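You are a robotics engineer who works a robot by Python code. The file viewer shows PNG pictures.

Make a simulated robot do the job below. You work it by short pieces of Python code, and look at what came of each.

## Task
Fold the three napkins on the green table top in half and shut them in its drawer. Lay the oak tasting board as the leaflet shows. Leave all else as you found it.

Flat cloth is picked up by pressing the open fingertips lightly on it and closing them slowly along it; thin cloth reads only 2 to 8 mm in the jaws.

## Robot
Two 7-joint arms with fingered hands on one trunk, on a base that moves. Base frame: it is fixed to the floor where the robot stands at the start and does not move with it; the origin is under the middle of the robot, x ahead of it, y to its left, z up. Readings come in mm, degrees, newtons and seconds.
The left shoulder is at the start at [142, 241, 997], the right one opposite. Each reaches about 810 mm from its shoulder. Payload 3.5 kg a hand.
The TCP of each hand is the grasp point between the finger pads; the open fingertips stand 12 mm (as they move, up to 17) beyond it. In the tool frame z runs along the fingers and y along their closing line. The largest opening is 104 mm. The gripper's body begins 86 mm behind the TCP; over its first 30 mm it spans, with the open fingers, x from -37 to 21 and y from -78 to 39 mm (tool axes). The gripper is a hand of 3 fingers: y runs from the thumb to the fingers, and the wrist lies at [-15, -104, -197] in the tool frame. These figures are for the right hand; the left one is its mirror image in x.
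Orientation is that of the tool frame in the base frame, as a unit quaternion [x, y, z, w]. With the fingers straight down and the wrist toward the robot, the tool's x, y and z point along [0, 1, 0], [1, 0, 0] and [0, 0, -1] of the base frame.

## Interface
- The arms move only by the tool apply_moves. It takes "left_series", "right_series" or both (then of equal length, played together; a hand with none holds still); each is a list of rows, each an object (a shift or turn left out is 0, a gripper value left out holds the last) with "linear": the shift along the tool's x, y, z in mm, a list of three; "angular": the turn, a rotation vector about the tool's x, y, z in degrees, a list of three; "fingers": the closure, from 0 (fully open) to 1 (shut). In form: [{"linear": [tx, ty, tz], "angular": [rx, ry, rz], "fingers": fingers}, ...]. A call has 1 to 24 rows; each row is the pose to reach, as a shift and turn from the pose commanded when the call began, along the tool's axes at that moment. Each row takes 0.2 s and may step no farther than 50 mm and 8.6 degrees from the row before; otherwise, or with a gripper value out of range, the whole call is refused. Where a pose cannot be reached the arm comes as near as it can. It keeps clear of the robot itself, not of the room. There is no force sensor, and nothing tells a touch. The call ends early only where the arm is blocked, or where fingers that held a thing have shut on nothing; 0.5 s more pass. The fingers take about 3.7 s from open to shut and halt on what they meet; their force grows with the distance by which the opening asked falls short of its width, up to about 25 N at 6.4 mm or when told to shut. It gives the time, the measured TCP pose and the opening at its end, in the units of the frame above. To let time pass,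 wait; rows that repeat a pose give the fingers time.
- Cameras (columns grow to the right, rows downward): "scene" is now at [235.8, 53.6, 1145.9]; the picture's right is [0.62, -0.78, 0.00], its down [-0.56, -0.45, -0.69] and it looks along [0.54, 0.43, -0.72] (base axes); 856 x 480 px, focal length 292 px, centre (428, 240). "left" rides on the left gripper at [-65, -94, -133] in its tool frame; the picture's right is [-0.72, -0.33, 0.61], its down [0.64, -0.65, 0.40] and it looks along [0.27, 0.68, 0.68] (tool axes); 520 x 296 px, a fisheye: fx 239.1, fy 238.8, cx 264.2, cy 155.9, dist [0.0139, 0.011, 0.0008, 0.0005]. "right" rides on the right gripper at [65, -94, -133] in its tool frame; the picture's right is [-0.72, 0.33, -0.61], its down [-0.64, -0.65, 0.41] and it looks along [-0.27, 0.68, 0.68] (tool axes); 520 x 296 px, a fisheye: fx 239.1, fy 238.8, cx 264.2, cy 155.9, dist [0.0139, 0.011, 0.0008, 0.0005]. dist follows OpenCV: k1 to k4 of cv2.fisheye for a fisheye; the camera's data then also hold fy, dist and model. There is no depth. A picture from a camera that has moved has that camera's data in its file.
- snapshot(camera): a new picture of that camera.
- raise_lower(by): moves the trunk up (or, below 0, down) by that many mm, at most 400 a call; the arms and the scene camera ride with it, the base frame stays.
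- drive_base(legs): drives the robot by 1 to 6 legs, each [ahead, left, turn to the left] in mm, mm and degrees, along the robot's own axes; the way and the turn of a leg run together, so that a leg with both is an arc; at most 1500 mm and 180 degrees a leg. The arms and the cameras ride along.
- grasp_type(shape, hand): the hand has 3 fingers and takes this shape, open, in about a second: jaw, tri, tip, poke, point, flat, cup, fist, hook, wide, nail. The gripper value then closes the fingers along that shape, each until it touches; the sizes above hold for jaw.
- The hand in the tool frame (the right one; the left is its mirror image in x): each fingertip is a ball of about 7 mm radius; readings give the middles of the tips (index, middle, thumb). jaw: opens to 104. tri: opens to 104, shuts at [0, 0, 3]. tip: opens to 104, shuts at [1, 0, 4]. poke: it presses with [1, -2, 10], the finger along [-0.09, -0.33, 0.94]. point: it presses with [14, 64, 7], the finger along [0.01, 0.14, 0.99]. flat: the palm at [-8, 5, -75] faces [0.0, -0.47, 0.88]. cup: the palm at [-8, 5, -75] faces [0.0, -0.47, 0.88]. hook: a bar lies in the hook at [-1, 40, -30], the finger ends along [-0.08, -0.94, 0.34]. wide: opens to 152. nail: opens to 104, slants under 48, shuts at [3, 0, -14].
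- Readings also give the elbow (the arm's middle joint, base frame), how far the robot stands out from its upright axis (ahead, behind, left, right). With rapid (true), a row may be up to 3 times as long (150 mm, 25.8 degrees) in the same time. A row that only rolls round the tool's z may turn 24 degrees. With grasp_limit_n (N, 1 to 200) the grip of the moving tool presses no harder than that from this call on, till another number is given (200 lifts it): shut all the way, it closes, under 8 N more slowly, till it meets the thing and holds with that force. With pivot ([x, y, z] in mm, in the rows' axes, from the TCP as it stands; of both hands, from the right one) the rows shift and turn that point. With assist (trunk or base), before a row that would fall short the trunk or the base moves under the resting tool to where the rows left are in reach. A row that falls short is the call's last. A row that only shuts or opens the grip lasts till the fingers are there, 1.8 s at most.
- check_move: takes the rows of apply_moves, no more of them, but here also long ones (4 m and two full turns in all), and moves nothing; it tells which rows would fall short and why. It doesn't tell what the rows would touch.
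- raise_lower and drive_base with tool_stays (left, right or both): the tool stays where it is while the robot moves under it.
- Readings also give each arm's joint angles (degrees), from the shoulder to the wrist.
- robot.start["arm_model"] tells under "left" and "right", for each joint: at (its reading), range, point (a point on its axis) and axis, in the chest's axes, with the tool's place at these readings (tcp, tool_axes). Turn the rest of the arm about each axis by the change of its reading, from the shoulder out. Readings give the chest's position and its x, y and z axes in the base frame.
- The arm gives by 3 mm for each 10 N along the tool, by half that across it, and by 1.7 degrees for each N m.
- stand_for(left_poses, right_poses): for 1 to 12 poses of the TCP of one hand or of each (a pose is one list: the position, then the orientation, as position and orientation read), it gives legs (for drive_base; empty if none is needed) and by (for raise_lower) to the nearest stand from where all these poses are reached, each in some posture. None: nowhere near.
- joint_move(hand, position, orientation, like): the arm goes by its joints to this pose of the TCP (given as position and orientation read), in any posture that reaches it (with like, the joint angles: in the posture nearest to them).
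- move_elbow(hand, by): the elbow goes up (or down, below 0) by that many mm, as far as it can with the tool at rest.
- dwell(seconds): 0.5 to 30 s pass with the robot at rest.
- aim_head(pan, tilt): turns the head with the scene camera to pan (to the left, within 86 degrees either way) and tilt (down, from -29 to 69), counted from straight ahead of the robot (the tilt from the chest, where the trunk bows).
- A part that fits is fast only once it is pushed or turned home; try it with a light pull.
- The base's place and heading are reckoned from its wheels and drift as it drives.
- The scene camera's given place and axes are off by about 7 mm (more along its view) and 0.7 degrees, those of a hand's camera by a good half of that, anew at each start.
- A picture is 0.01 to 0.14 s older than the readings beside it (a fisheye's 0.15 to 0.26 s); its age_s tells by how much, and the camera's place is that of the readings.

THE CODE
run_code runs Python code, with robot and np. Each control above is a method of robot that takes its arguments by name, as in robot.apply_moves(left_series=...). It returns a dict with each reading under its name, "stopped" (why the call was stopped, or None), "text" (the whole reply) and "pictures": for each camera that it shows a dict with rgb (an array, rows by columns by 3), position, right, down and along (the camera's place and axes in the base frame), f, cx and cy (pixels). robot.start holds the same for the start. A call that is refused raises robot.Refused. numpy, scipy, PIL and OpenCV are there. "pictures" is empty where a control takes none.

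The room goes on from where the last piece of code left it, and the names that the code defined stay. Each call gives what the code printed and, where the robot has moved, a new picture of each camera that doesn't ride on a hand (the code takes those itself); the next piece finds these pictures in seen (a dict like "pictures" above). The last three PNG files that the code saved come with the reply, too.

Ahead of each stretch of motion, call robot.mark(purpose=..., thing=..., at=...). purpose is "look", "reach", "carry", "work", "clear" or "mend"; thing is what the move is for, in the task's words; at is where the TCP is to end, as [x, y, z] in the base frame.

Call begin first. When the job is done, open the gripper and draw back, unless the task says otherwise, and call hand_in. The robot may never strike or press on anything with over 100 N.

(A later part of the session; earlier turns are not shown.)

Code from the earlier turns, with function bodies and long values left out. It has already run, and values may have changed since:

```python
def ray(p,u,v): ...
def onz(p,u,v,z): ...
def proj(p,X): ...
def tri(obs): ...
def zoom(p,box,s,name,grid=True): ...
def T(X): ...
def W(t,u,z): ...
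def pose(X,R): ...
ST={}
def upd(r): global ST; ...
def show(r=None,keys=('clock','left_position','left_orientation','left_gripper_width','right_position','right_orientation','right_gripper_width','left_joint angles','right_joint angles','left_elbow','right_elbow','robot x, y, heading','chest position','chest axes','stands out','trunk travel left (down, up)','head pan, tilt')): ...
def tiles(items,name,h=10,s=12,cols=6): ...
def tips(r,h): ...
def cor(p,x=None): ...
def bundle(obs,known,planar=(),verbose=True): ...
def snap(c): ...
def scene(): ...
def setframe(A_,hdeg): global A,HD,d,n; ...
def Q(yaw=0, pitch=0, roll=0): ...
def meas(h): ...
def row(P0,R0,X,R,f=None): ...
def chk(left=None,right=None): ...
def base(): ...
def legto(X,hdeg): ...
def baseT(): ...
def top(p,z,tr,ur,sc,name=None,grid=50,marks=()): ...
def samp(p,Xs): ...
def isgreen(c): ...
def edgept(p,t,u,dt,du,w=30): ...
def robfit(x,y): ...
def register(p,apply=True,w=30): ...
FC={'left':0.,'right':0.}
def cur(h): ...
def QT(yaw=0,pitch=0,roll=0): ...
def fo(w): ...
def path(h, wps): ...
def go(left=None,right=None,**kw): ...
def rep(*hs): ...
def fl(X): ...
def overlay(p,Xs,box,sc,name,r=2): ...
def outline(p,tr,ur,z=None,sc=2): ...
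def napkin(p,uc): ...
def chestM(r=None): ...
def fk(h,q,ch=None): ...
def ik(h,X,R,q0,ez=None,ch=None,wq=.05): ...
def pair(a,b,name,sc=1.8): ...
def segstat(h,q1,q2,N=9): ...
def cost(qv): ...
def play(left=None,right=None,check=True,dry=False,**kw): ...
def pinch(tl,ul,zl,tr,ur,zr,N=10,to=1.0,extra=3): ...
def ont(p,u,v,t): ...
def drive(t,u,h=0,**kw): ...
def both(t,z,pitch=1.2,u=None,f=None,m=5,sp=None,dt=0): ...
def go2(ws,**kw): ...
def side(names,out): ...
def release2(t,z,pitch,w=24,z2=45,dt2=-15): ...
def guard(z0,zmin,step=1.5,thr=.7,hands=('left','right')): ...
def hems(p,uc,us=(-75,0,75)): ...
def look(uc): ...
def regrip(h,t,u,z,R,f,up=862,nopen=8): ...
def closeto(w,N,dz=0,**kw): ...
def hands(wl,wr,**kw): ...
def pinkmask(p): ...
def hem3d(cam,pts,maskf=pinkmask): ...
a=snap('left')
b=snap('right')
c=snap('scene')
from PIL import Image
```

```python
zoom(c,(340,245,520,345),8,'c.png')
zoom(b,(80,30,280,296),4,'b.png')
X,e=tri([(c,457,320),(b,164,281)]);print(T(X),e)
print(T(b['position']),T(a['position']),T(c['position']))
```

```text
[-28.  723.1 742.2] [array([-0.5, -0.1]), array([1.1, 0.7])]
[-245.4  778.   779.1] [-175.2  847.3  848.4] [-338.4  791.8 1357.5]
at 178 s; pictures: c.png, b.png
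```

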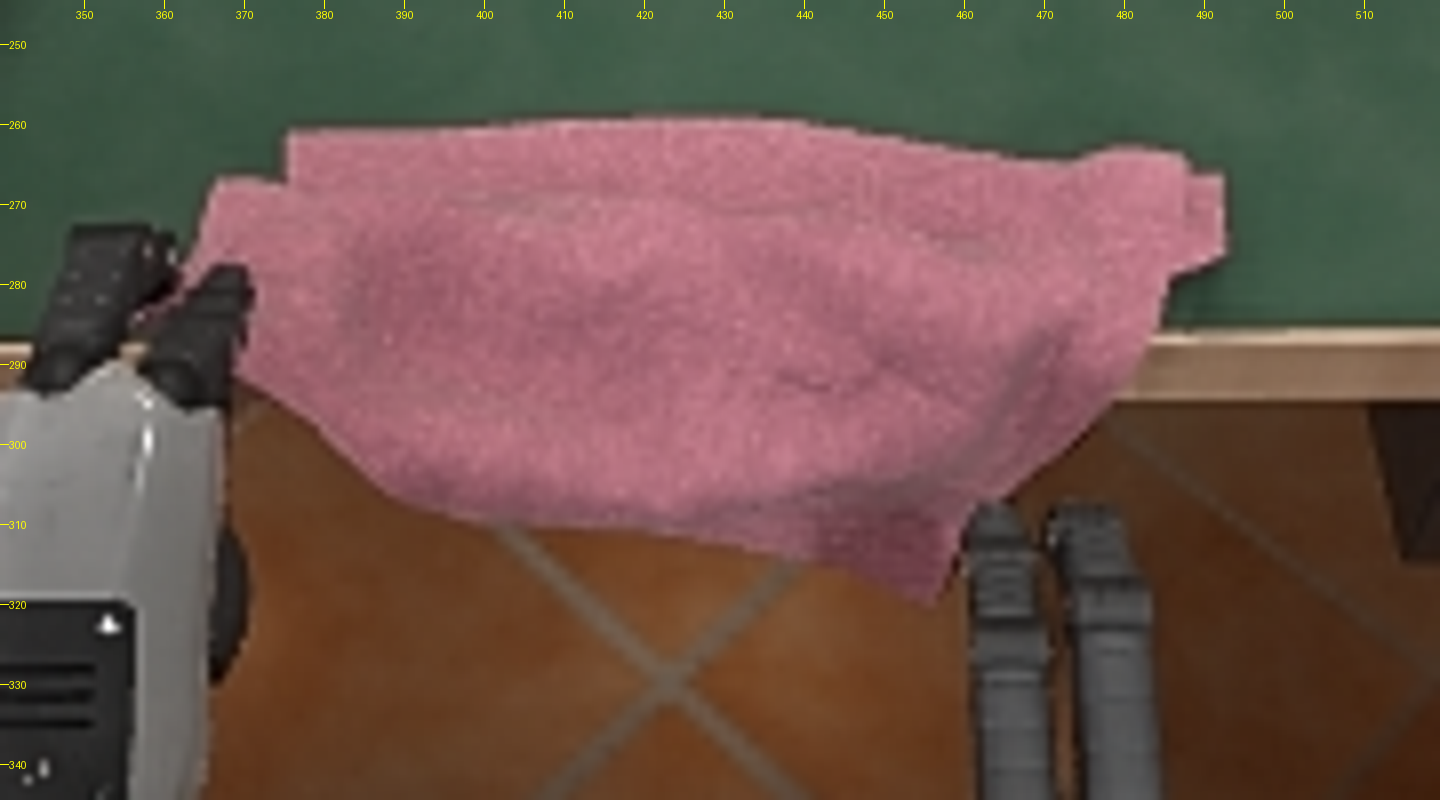

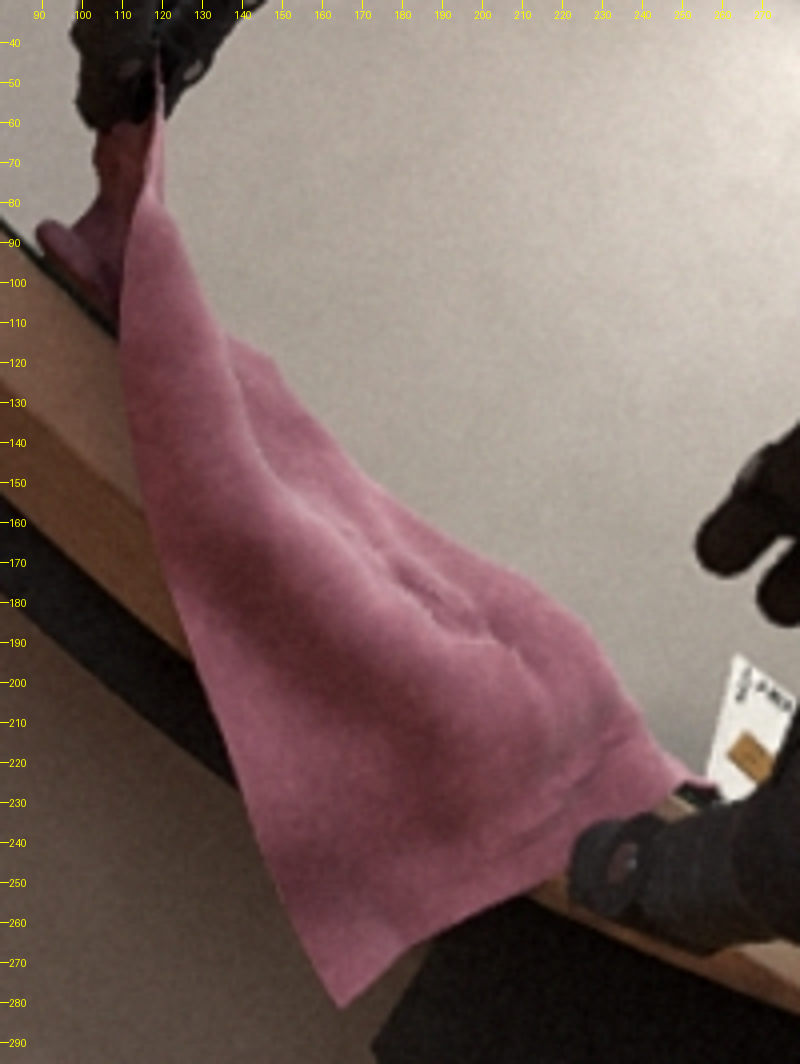

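```python
for px in [(484,286),(486,280),(492,277),(492,266),(487,264),(375,261),(366,267)]:
    print(px,T(onz(c,*px,843)))
robot.mark(purpose='mend',thing='pink napkin',at=fl(W(55,678,874)))
hands(None,[(-80,700,890,58,None,3),(10,682,912,36,None,4),(55,678,884,30,None,3)])
guard(884,866,step=2,thr=1.2,hands=('right',))
b=snap('right');c=snap('scene');a=snap('left')
zoom(c,(340,215,540,345),7,'c.png');pair(a,b,'ab.png')
```

```text
(484, 286) [ -3.6 671.4 843. ]
(486, 280) [ 11.3 665.  843. ]
(492, 277) [ 18.8 651.2 843. ]
(492, 266) [ 47.9 646.5 843. ]
(487, 264) [ 53.6 656.7 843. ]
(375, 261) [ 65.  904.8 843. ]
(366, 267) [ 48.6 922.7 843. ]
right T [ 55.  678.  884.3] w 58.1 err [ 0.  -0.   0.3] [ 0.1  0.1 -0.1] q [51.7, 35.1, -76.6, 113.0, -14.9, -74.1, 82.5] elb [-238.1  403.3 1019. ] tips [[5.7, 37.0, 3.7], [-12.0, 36.9, 4.5], [-0.3, -39.0, 2.9]]
t 180.8 chest z 1204.8
right T [ 55.  678.1 882. ] w 58.1 err [-0.   0.1  0. ] [ 0.1  0.1 -0.1] q [51.5, 35.0, -76.7, 112.7, -15.3, -73.9, 82.7] elb [-239.1  403.7 1018. ] tips [[5.7, 37.0, 3.7], [-12.0, 36.9, 4.5], [-0.3, -39.0, 2.9]]
t 181.2 chest z 1204.8
right T [ 55.  678.1 880. ] w 58.1 err [-0.   0.1  0. ] [ 0.1  0.1 -0.1] q [51.3, 34.9, -76.8, 112.4, -15.6, -73.7, 82.9] elb [-240.  404. 1017.] tips [[5.7, 37.0, 3.7], [-12.0, 36.9, 4.5], [-0.3, -39.0, 2.9]]
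t 181.7 chest z 1204.8
right T [ 55.1 678.1 877.9] w 58.1 err [ 0.1  0.1 -0.1] [ 0.1  0.1 -0.1] q [51.1, 34.8, -76.9, 112.1, -15.9, -73.5, 83.0] elb [-240.  404. 1016.] tips [[5.7, 37.0, 3.7], [-12.0, 36.9, 4.5], [-0.3, -39.0, 2.9]]
t 182.2 chest z 1204.8
right T [ 55.1 678.1 876. ] w 58.1 err [0.1 0.1 0. ] [ 0.1  0.1 -0.1] q [50.9, 34.8, -76.9, 111.8, -16.2, -73.3, 83.2] elb [-240.6  405.3 1015. ] tips [[5.7, 37.0, 3.7], [-12.0, 36.9, 4.5], [-0.3, -39.0, 2.9]]
t 182.7 chest z 1204.8
right T [ 55.1 678.2 874.5] w 58.1 err [0.1 0.2 0.5] [ 0.1  0.1 -0.1] q [50.7, 34.7, -76.9, 111.6, -16.3, -73.1, 83.3] elb [-240.6  405.3 1015. ] tips [[5.7, 37.0, 3.7], [-12.0, 36.9, 4.5], [-0.3, -39.0, 2.9]]
t 183.3 chest z 1204.8
right T [ 55.1 678.2 872.5] w 58.1 err [0.1 0.2 0.5] [ 0.1  0.1 -0.1] q [50.6, 34.6, -77.0, 111.3, -16.6, -72.9, 83.5] elb [-241.6  405.6 1014. ] tips [[5.7, 37.0, 3.7], [-12.0, 36.9, 4.5], [-0.3, -39.0, 2.9]]
t 183.7 chest z 1204.8
right T [ 54.2 678.2 871.8] w 60.5 err [-0.8  0.2  1.8] [ 0.1  0.1 -0.1] q [51.5, 34.9, -78.1, 111.4, -16.3, -73.0, 84.3] elb [-238.7  404.6 1017. ] tips [[5.7, 37.0, 3.7], [-12.0, 36.9, 4.5], [0.3, -37.3, 3.2]]
t 184.4 chest z 1204.4
at 184 s; pictures: scene, c.png, ab.png
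```

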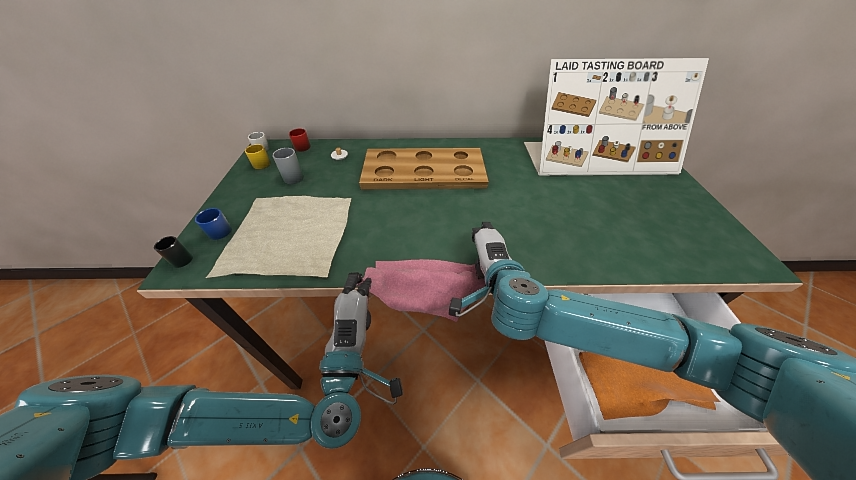

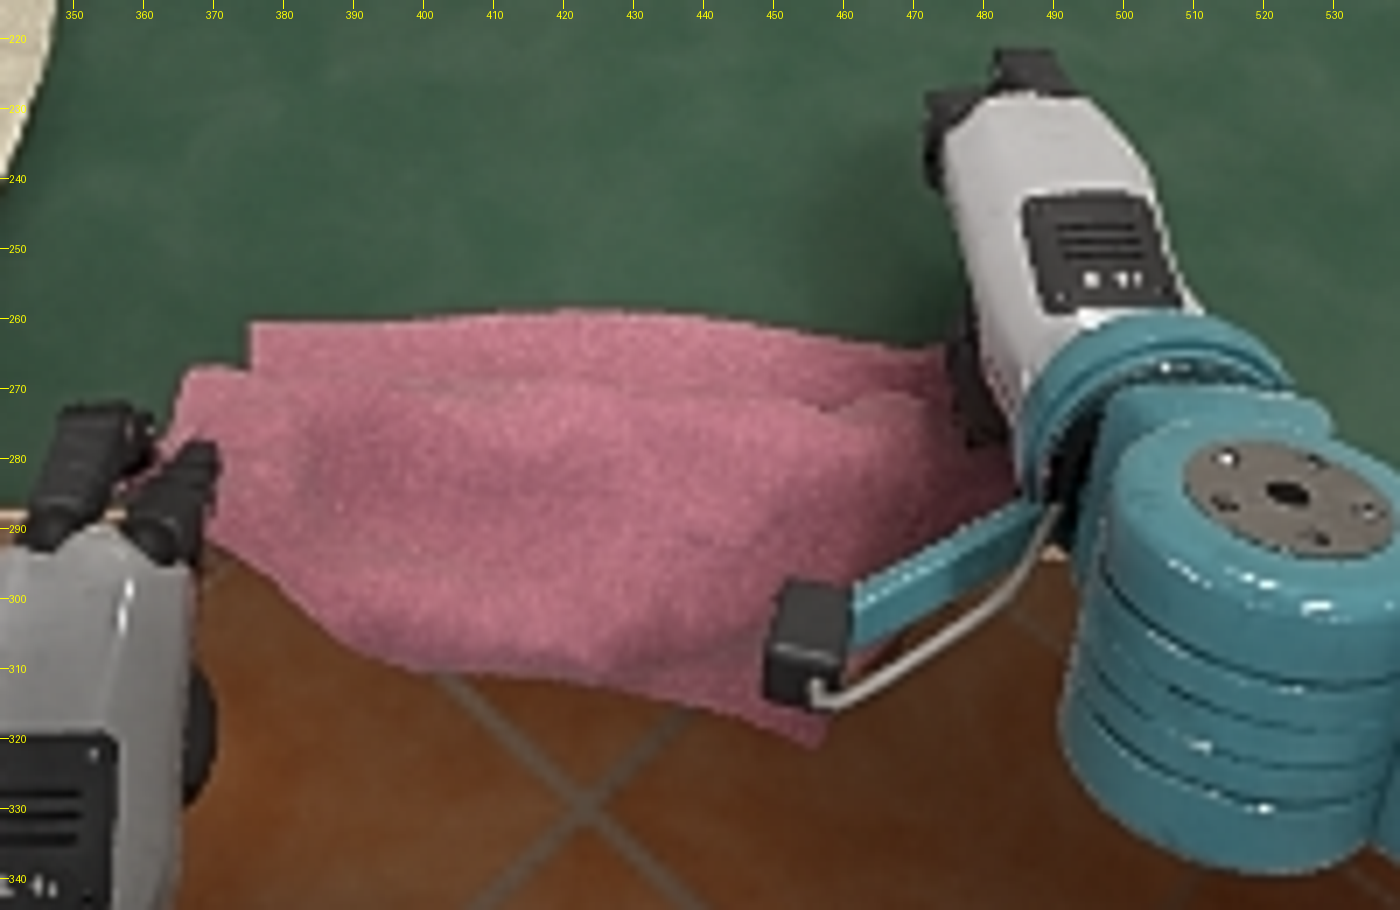

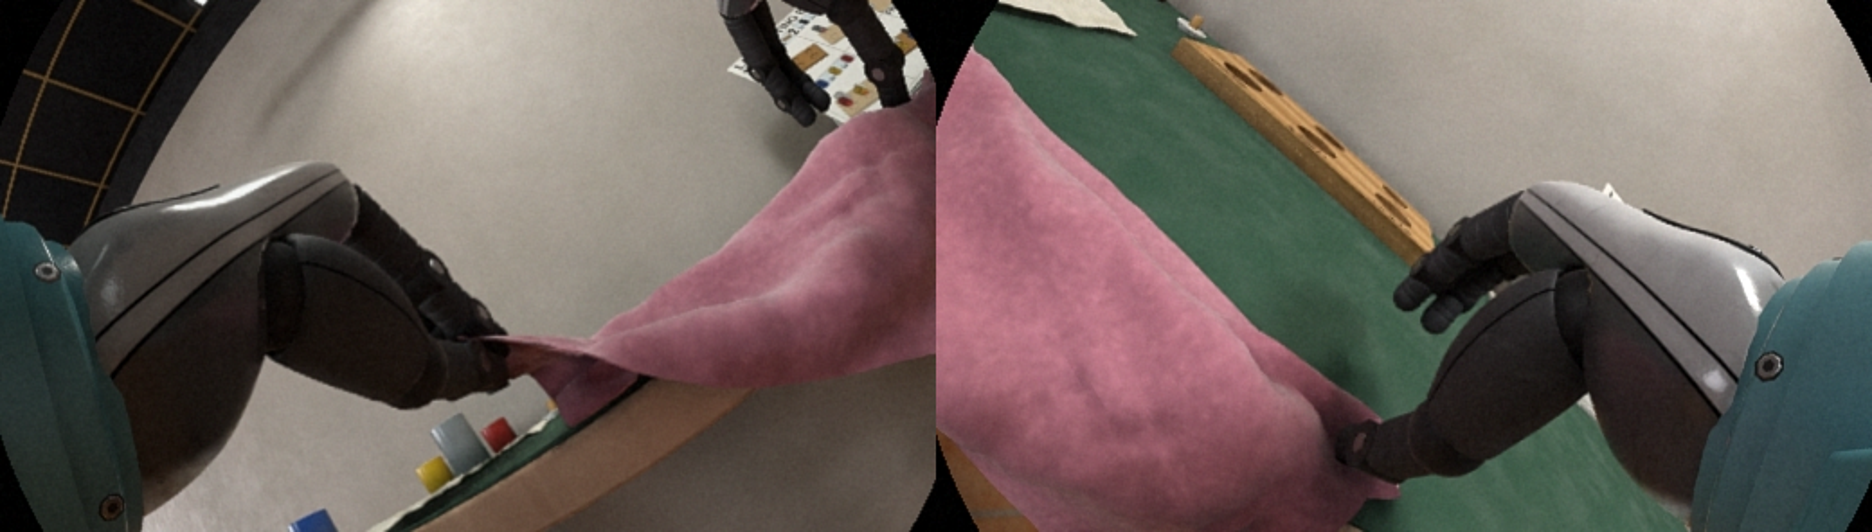

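```python
robot.mark(purpose='mend',thing='pink napkin',at=fl(W(135,670,869)))
hands(None,[(135,670,868.5,30,None,9)])
b=snap('right');c=snap('scene');a=snap('left')
zoom(c,(340,215,540,345),7,'c.png');pair(a,b,'ab.png')
```

```text
right T [134.1 669.9 870.2] w 58.0 err [-0.9 -0.1  1.7] [ 0.5  0.2 -0.1] q [57.4, 30.1, -75.8, 93.8, -10.3, -60.7, 82.3] elb [-211.7  426.8 1030. ] tips [[5.7, 37.0, 3.7], [-12.0, 36.9, 4.5], [0.3, -37.3, 3.2]]
t 186.7 chest z 1204.4
at 187 s; pictures: scene, c.png, ab.png
```

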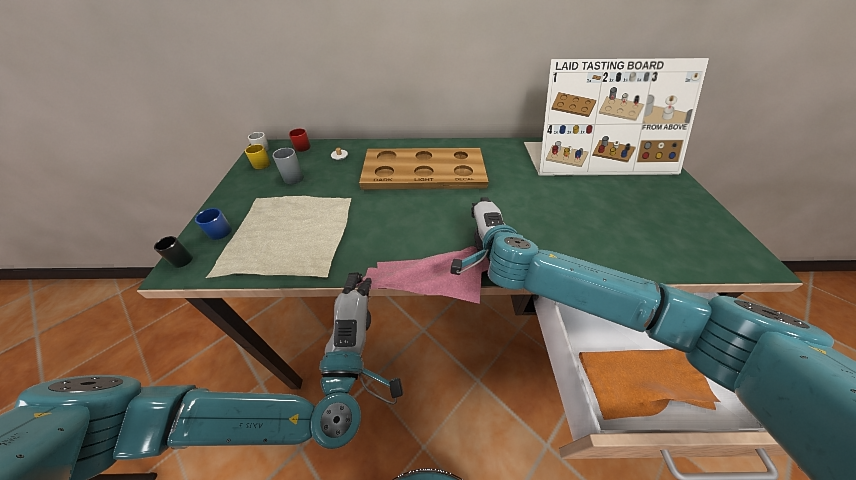

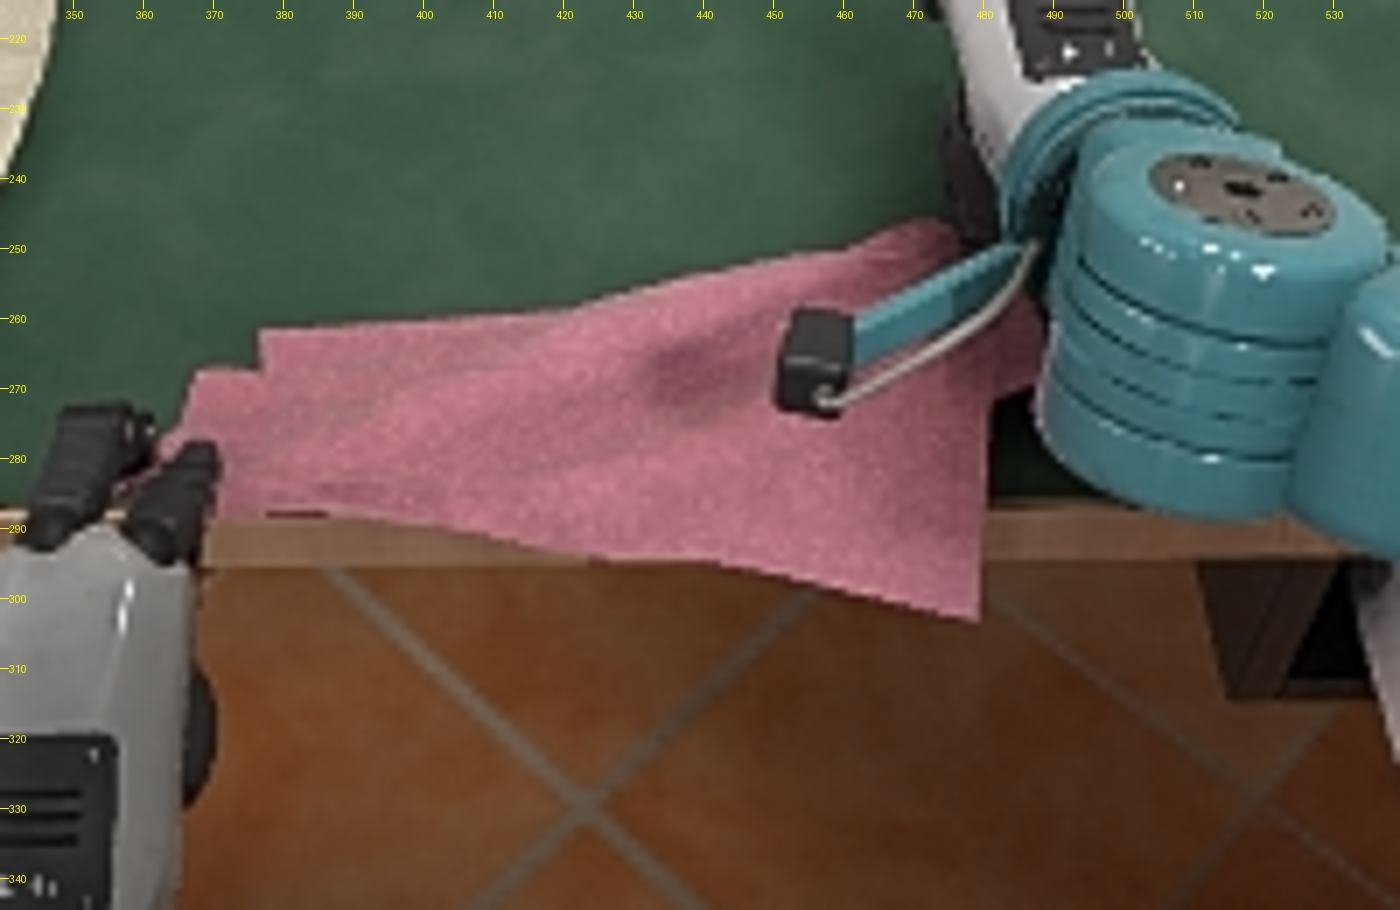

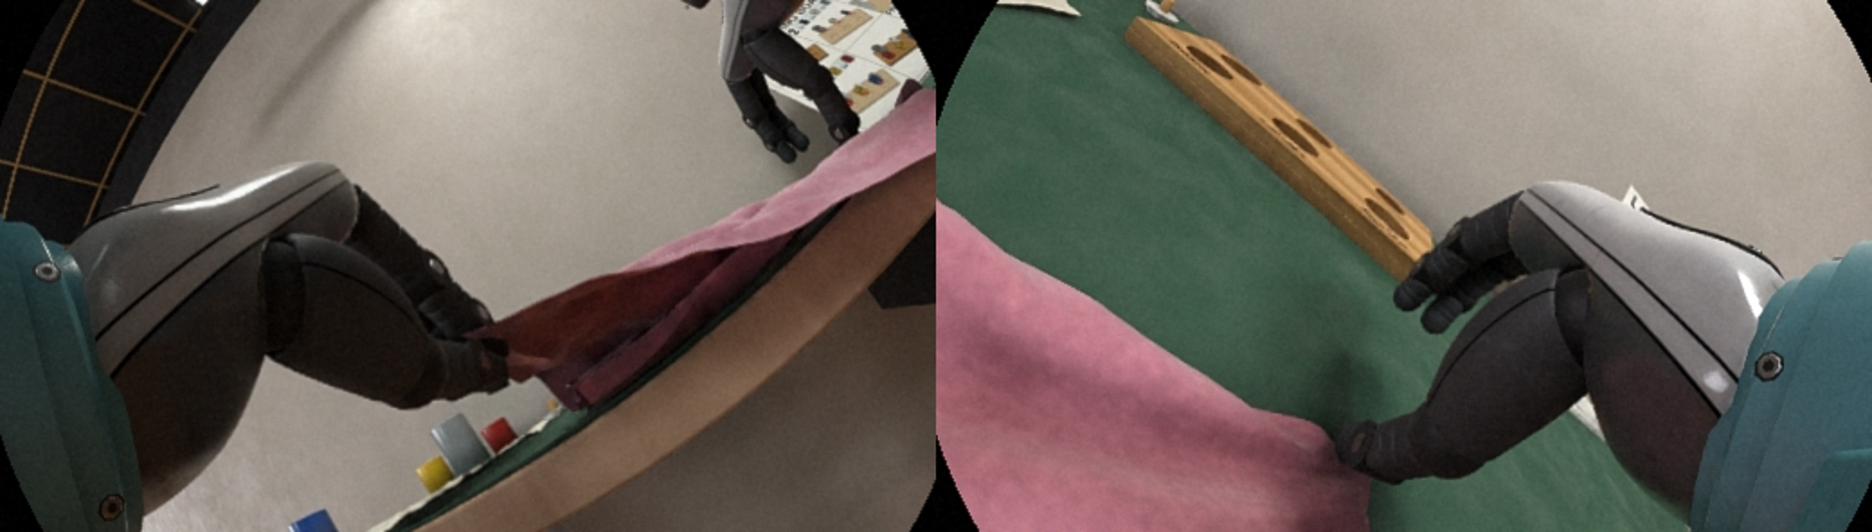

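```python
hands(None,[(145,669,868.5,30,None,2)])
robot.mark(purpose='reach',thing='pink napkin',at=fl(W(-60,700,838)))
hands(None,[(135,672,900,33,None,2),(10,690,915,52,None,4),(-62,698,880,68,None,3),(-62,700,838,75,fo(52),3)])
b=snap('right');c=snap('scene');a=snap('left')
zoom(c,(340,215,540,345),7,'c.png');zoom(b,(80,30,300,296),4,'b.png')
```

```text
right T [142.9 670.1 871.3] w 60.5 err [-2.1  1.1  2.8] [ 0.5  0.2 -0.1] q [58.0, 29.2, -75.4, 91.5, -9.6, -59.2, 81.8] elb [-208.2  430.9 1032. ] tips [[5.7, 37.0, 3.7], [-12.0, 36.9, 4.5], [0.3, -38.7, 3.0]]
t 187.8 chest z 1204.7
right T [-62.  699.8 838.4] w 52.0 err [ 0.  -0.2  0.4] [-0.2  0.   0.1] q [30.2, 25.2, -95.2, 87.9, -89.5, -94.4, 117.8] elb [-318.4  452.2  939. ] tips [[5.8, 32.8, 4.2], [-10.6, 34.0, 3.9], [-0.4, -32.9, 2.9]]
t 190.8 chest z 1204.9
at 191 s; pictures: scene, c.png, b.png
```

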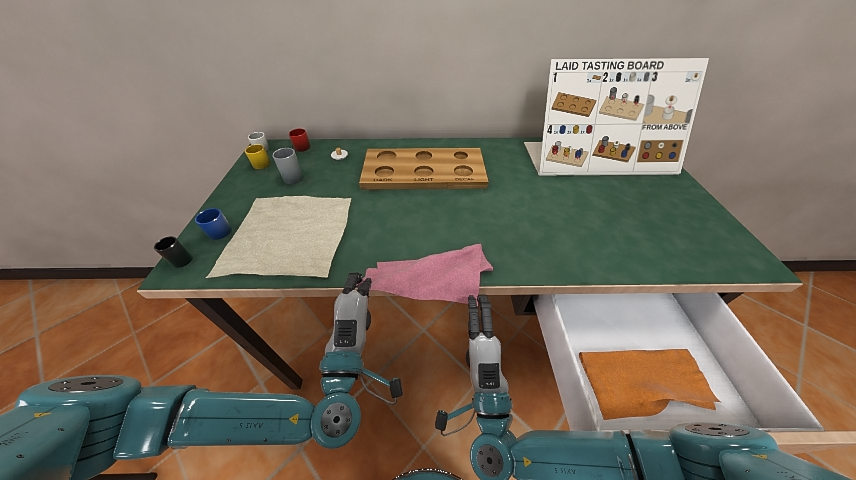

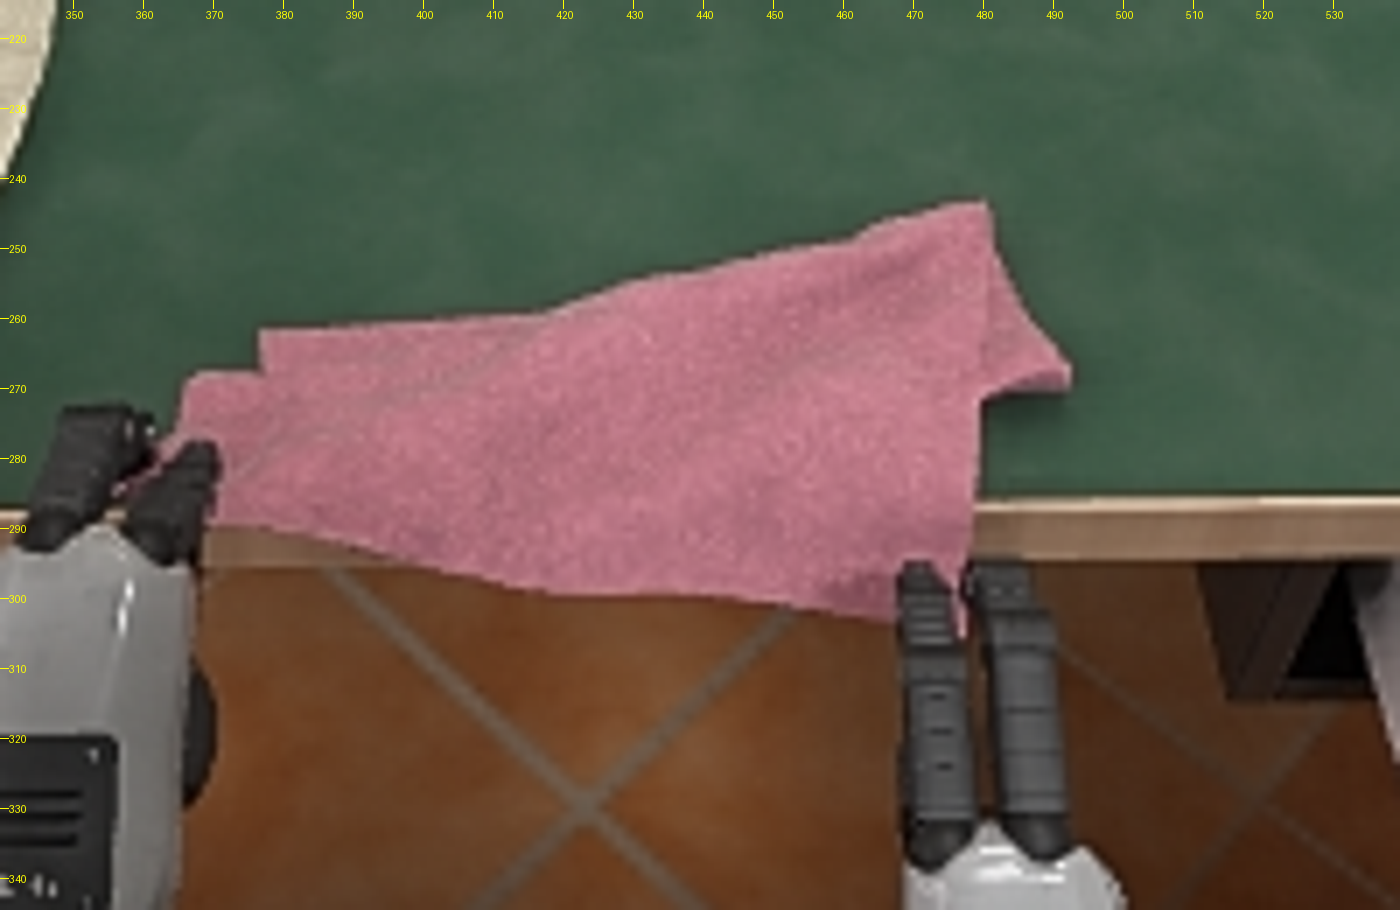

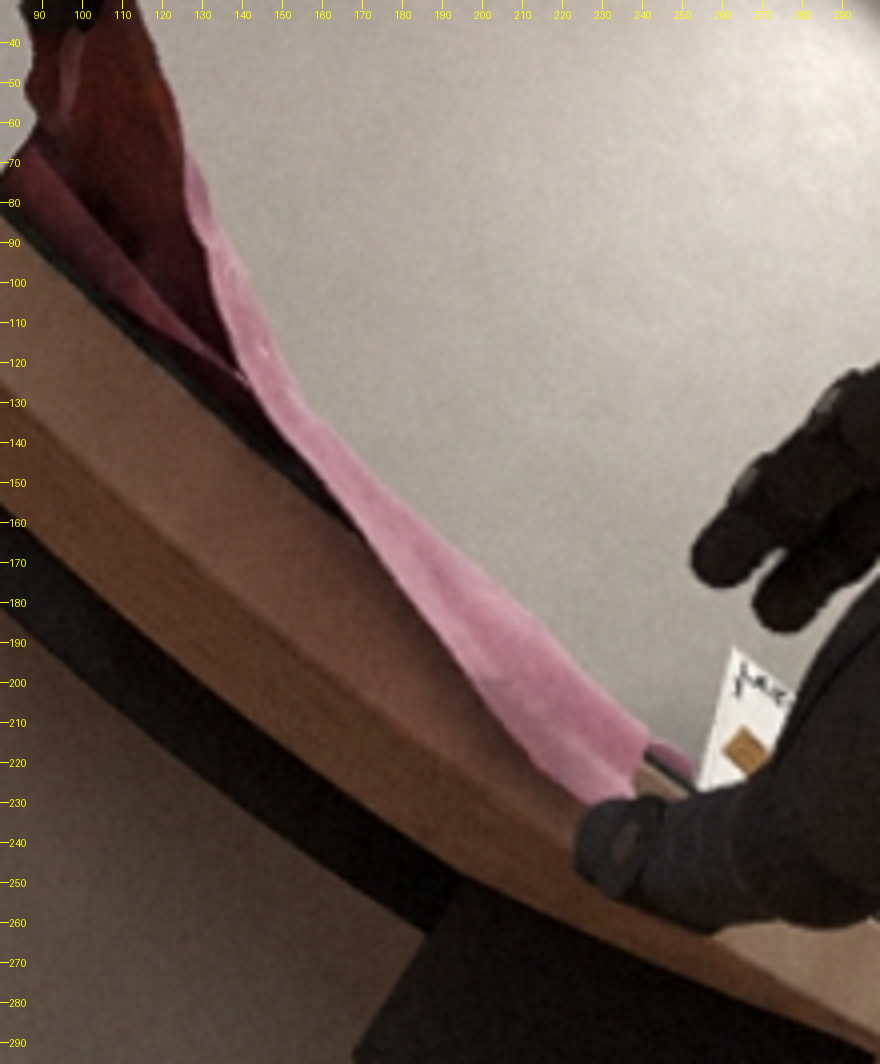

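```python
X,e=tri([(c,477.5,305.5),(b,238,237)]);print(T(X),e)
hem3d(b,[(466,303),(458,302),(450,301),(440,299.5),(420,299)])
print([T(x) for x in tips(ST,'right')])
```

```text
[-32.2 684.7 813.6] [array([0.1, 0. ]), array([-0.2, -0.1])]
(466, 303) [-27.1 708.6 815.5]
(458, 302) [-26.5 725.5 819. ]
(450, 301) [-26.9 742.5 824. ]
(440, 299.5) [-26.4 763.3 829.5]
(420, 299) [-28.  804.2 835. ]
[array([-49.5, 705.5, 869.1]), array([-49.5, 689.1, 870.3]), array([-67.6, 699.4, 805.8])]
at 191 s; pictures: none, as the robot has not moved
```

```python
robot.mark(purpose='reach',thing='pink napkin',at=fl(W(-12,706,838)))
hands(None,[(-45,705,832,75,None,2),(-4.5,706,832,75,None,3)])
b=snap('right');zoom(b,(150,100,350,296),4,'b0.png')
hands(None,[(-12,706,837.5,75,fo(8),8),(-12,706,837.5,75,1.0,4)],grasp_limit_n=10)
b=snap('right');c=snap('scene');a=snap('left')
zoom(c,(340,215,540,345),7,'c.png');zoom(b,(150,100,350,296),4,'b.png')
```

```text
right T [ -4.6 705.8 832.1] w 52.0 err [-0.1 -0.2  0.1] [-0.1  0.1  0.1] q [35.2, 21.0, -93.5, 78.4, -84.8, -89.8, 123.1] elb [-291.7  473.4  943.1] tips [[5.8, 32.8, 4.2], [-10.6, 34.0, 3.9], [-0.3, -33.8, 2.9]]
t 192.2 chest z 1204.8
right T [-12.4 705.6 838.4] w 5.2 err [-0.4 -0.4  0.9] [-0.1  0.   0.1] q [34.8, 22.1, -93.6, 81.3, -85.2, -90.3, 121.3] elb [-294.1  466.8  944. ] tips [[7.0, 8.0, 2.9], [-10.7, 8.4, 3.8], [0.0, -5.0, 1.4]]
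t 196.4 chest z 1204.8
at 197 s; pictures: scene, b0.png, c.png, b.png
```

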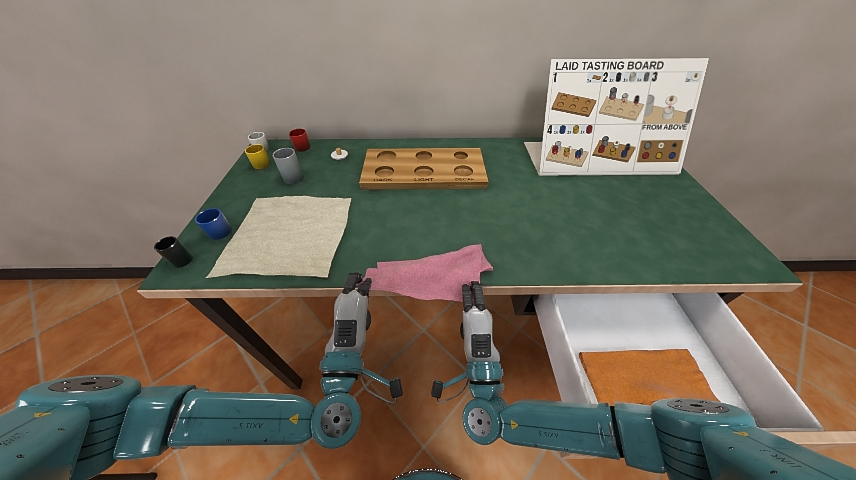

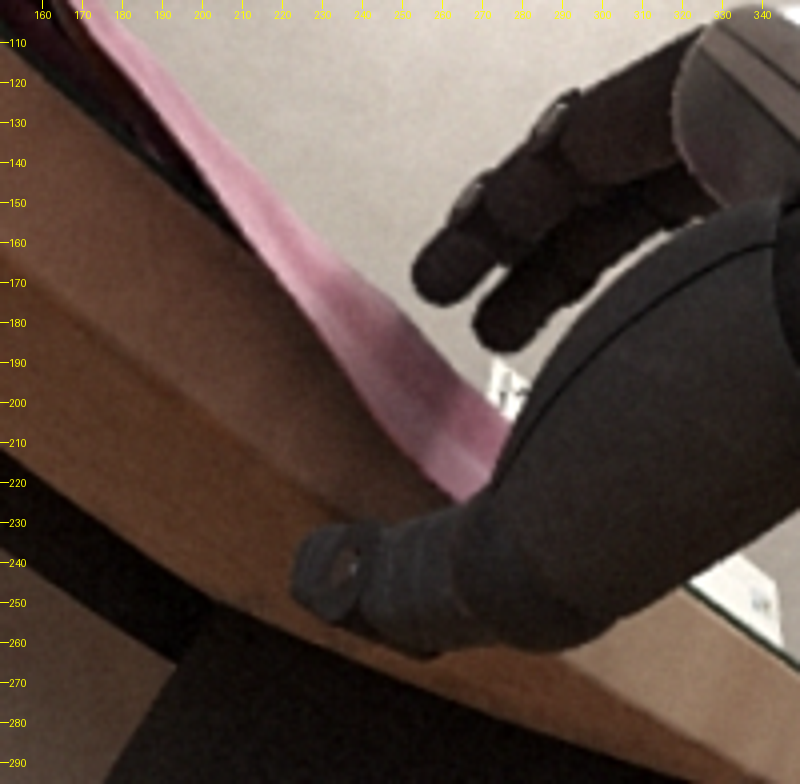

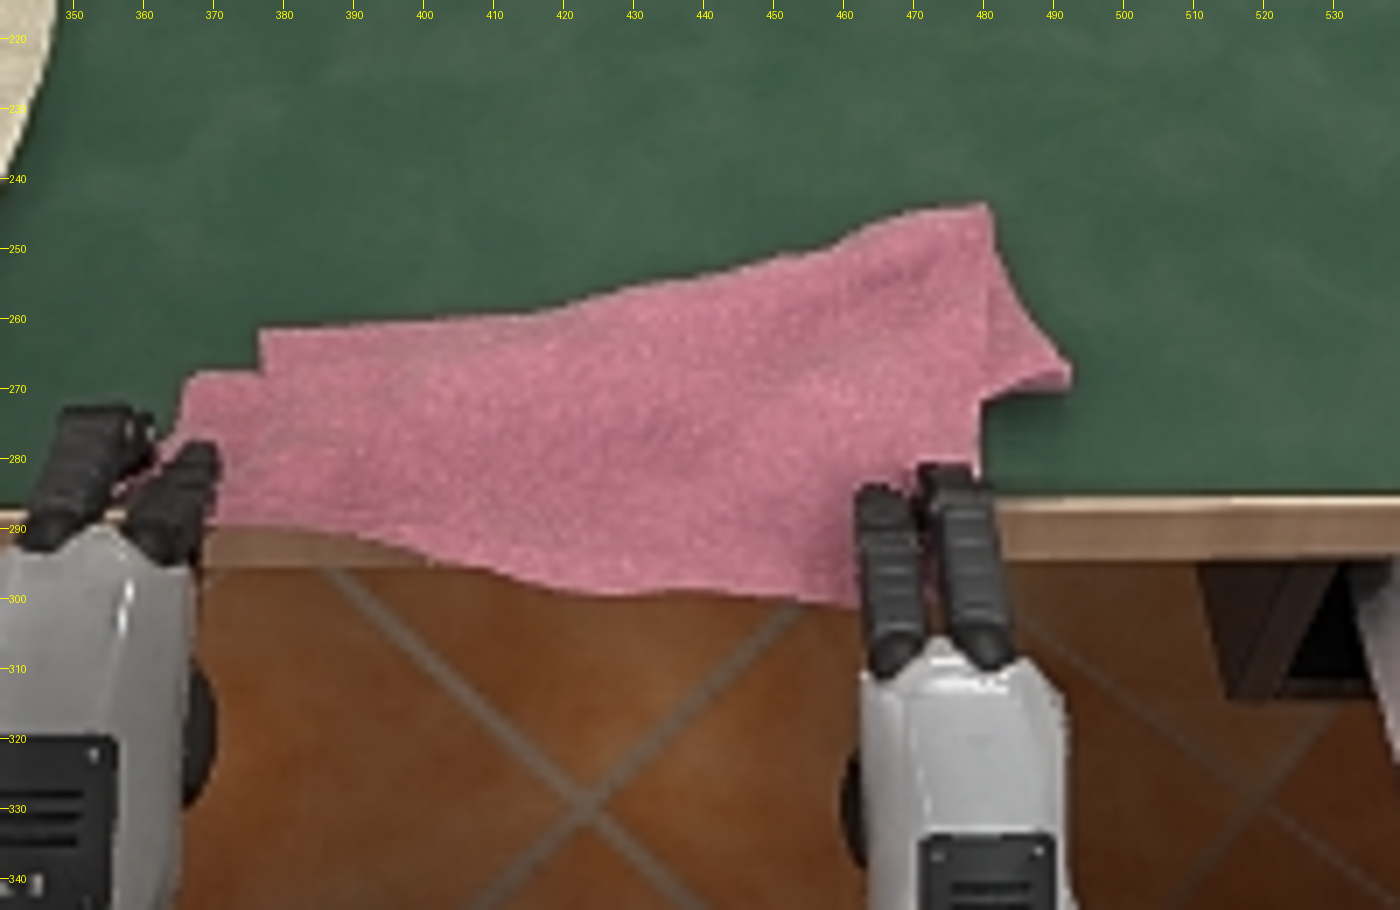

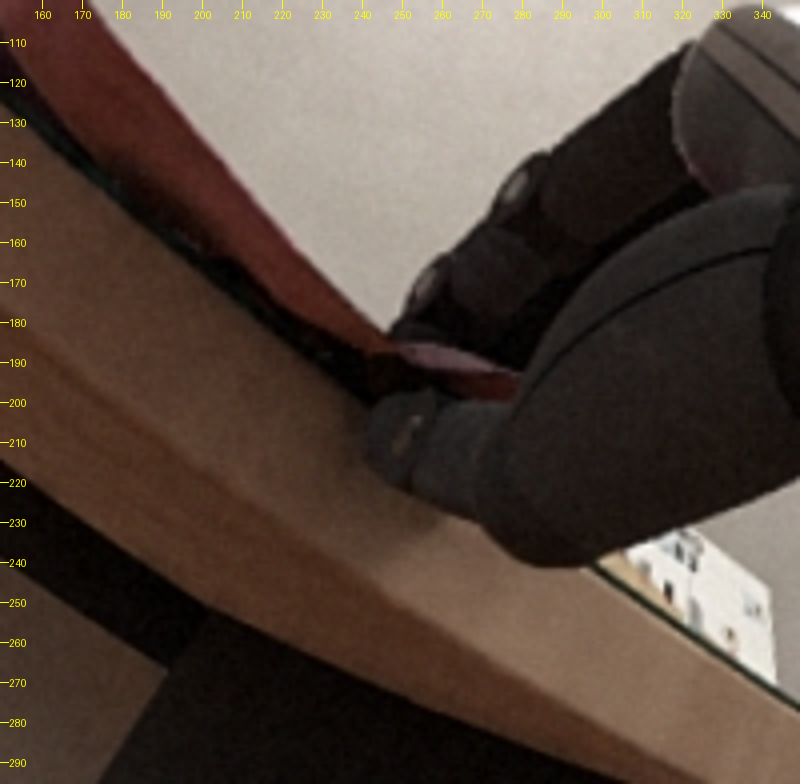

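```python
robot.mark(purpose='carry',thing='pink napkin',at=fl(W(-10,803,1130)))
hands([(-20,909,900,64,None,3),(-10,909,960,50,None,3)],[(-18,700,890,66,None,3),(-10,698,960,50,None,3)])
b=snap('right');c=snap('scene');a=snap('left')
pair(a,b,'ab.png')
```

```text
left T [ -9.4 908.9 960.5] w 0.0 err [ 0.6 -0.1  0.5] [-0.1 -0.1  0.1] q [50.9, 39.3, -88.8, 130.4, -42.9, -90.6, 88.6] elb [-244.4 1204.  1020. ] tips [[-5.4, 1.7, 4.0], [10.9, 1.9, 4.1], [0.9, -6.6, 3.0]]
right T [ -9.9 697.7 960.5] w 5.0 err [ 0.1 -0.3  0.5] [-0.3  0.1  0.1] q [43.7, 34.7, -81.1, 128.3, -45.4, -86.4, 82.8] elb [-266.9  406.2  992. ] tips [[7.0, 8.0, 2.9], [-10.7, 6.9, 2.1], [0.0, -5.0, 1.4]]
t 198.3 chest z 1205.0
at 198 s; pictures: scene, ab.png
```

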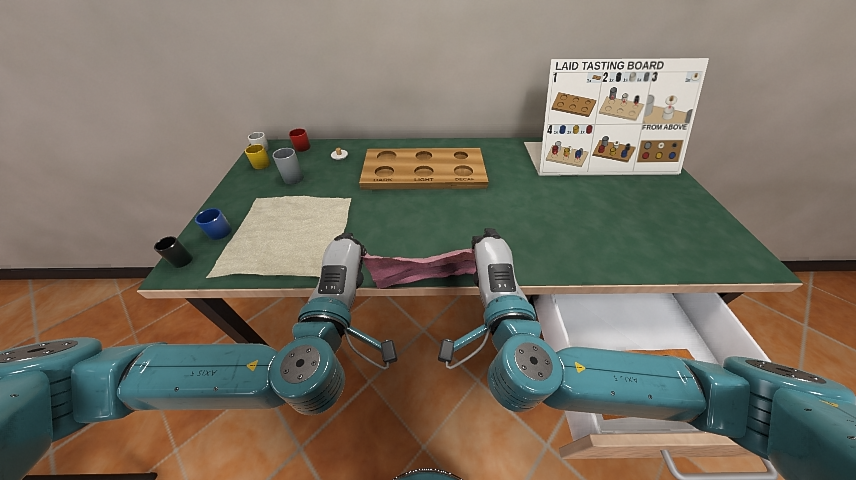

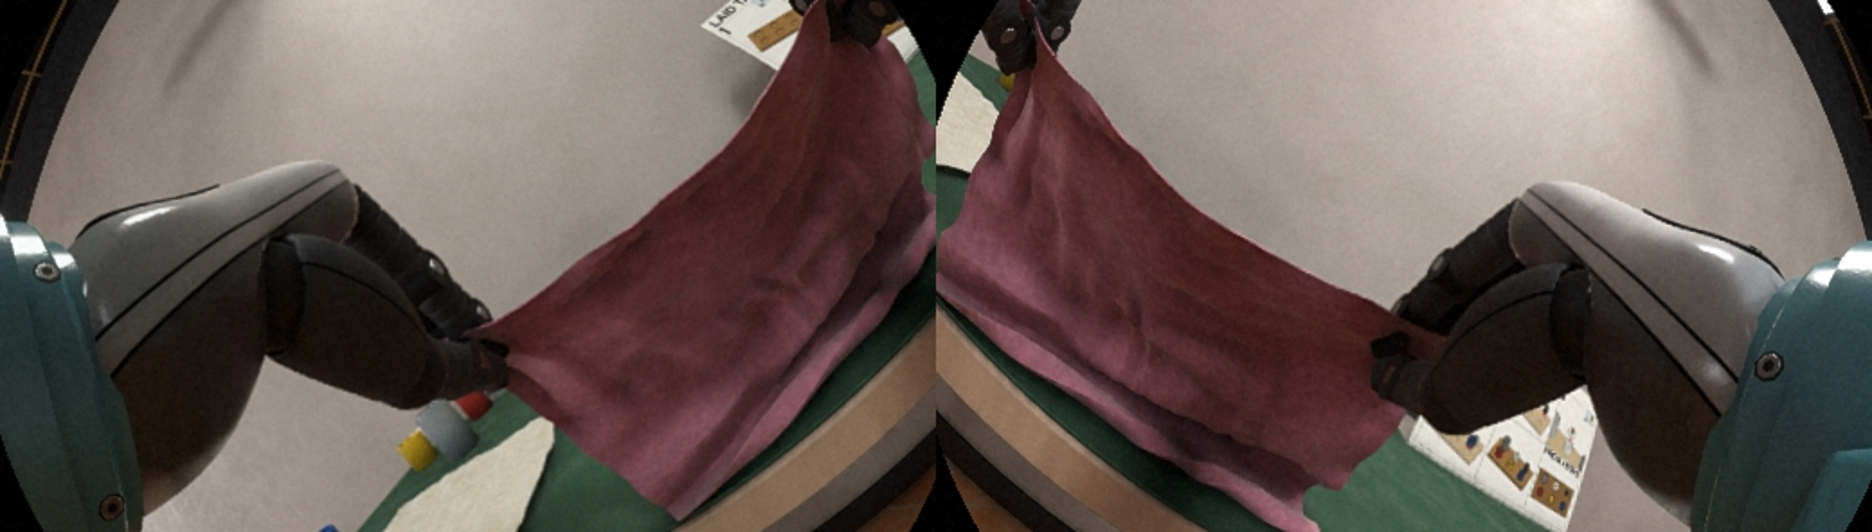

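```python
SP=106.5
robot.mark(purpose='carry',thing='pink napkin',at=fl(W(90,777+SP,1120)))
ws=[both(40,1040,30,u=795,m=4),both(90,1120,12,u=777,m=5)]
if go2(ws,dry=True): go2(ws)
b=snap('right');c=snap('scene');a=snap('left')
pair(a,b,'ab.png')
```

```text
left rows 9 max step 28.6 6.1
right rows 9 max step 28.7 6.1
every row is in reach
left T [  90.4  883.1 1119.9] w 0.0 err [ 0.4 -0.4 -0.1] [-0.1  0.1  0.2] q [83.7, 22.3, -55.6, 104.2, 35.1, -101.0, 58.2] elb [-135.3 1125.8 1151. ] tips [[-5.4, 1.7, 4.0], [10.9, 1.9, 4.1], [2.2, -6.9, 3.1]]
right T [  89.6  670.  1120.7] w 5.0 err [-0.4 -0.5  0.7] [ 0.   0.2 -0.2] q [77.8, 23.6, -46.8, 106.2, 32.7, -102.0, 50.1] elb [-152.1  451.2 1126. ] tips [[7.0, 8.0, 2.9], [-10.7, 6.9, 2.1], [0.0, -5.0, 1.4]]
t 200.8 chest z 1205.2
at 201 s; pictures: scene, ab.png
```

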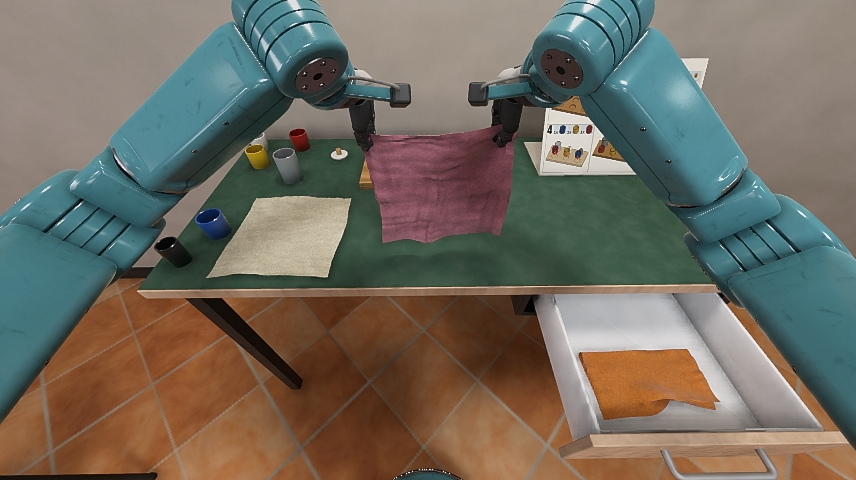

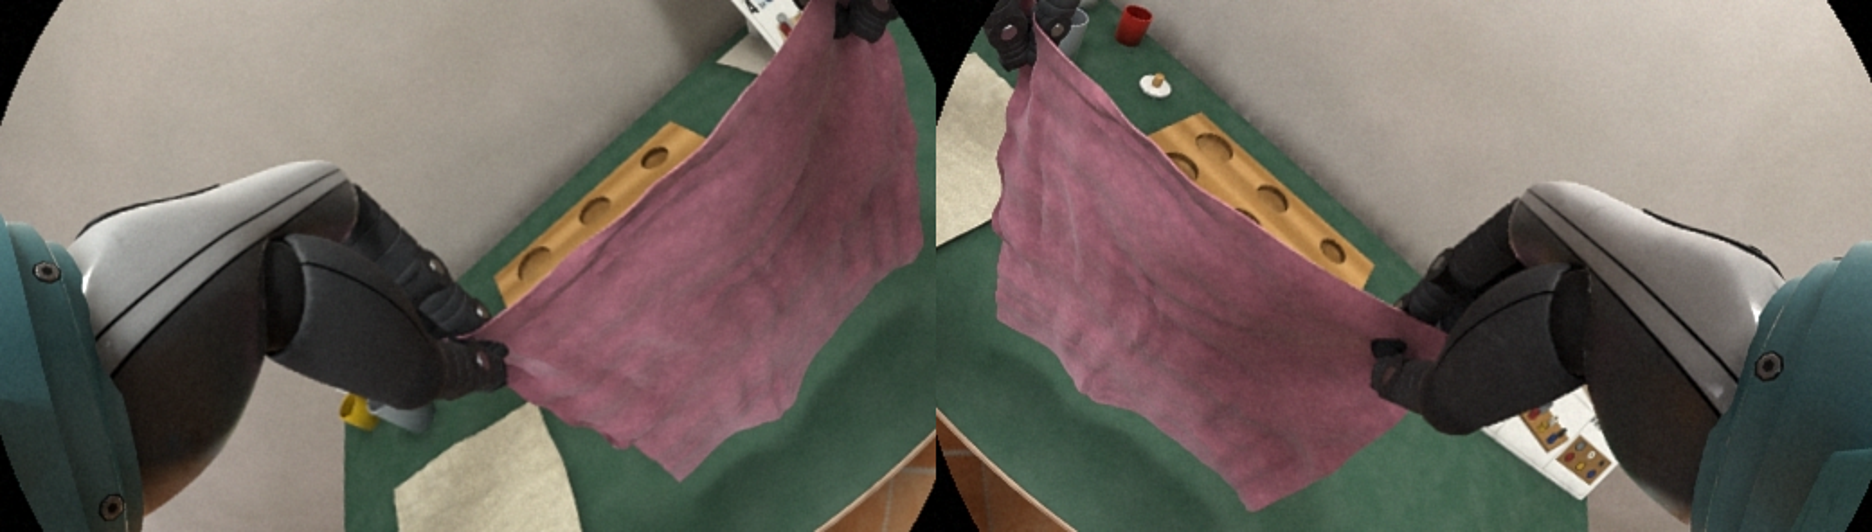

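```python
zoom(c,(340,105,540,255),7,'c.png')
for obs in [[(c,383,243),(a,378,267),(b,34,177)],[(c,500,235),(a,512,143),(b,178,283)],[(c,425,243),(a,437,229),(b,79,217)]]:
    X,e=tri(obs);print(T(X),e)
```

```text
[ 82.6 883.6 883.8] [array([ 0.2, -0.2]), array([1.1, 2.6]), array([ 1.8, -1.7])]
[ 83.4 631.1 905.8] [array([ 1.5, -0.4]), array([0.5, 1.2]), array([-1.1, -1.6])]
[ 78.6 791.1 889.3] [array([ 0.9, -0.9]), array([-2.5,  1.9]), array([0.3, 2.1])]
at 201 s; pictures: c.png
```

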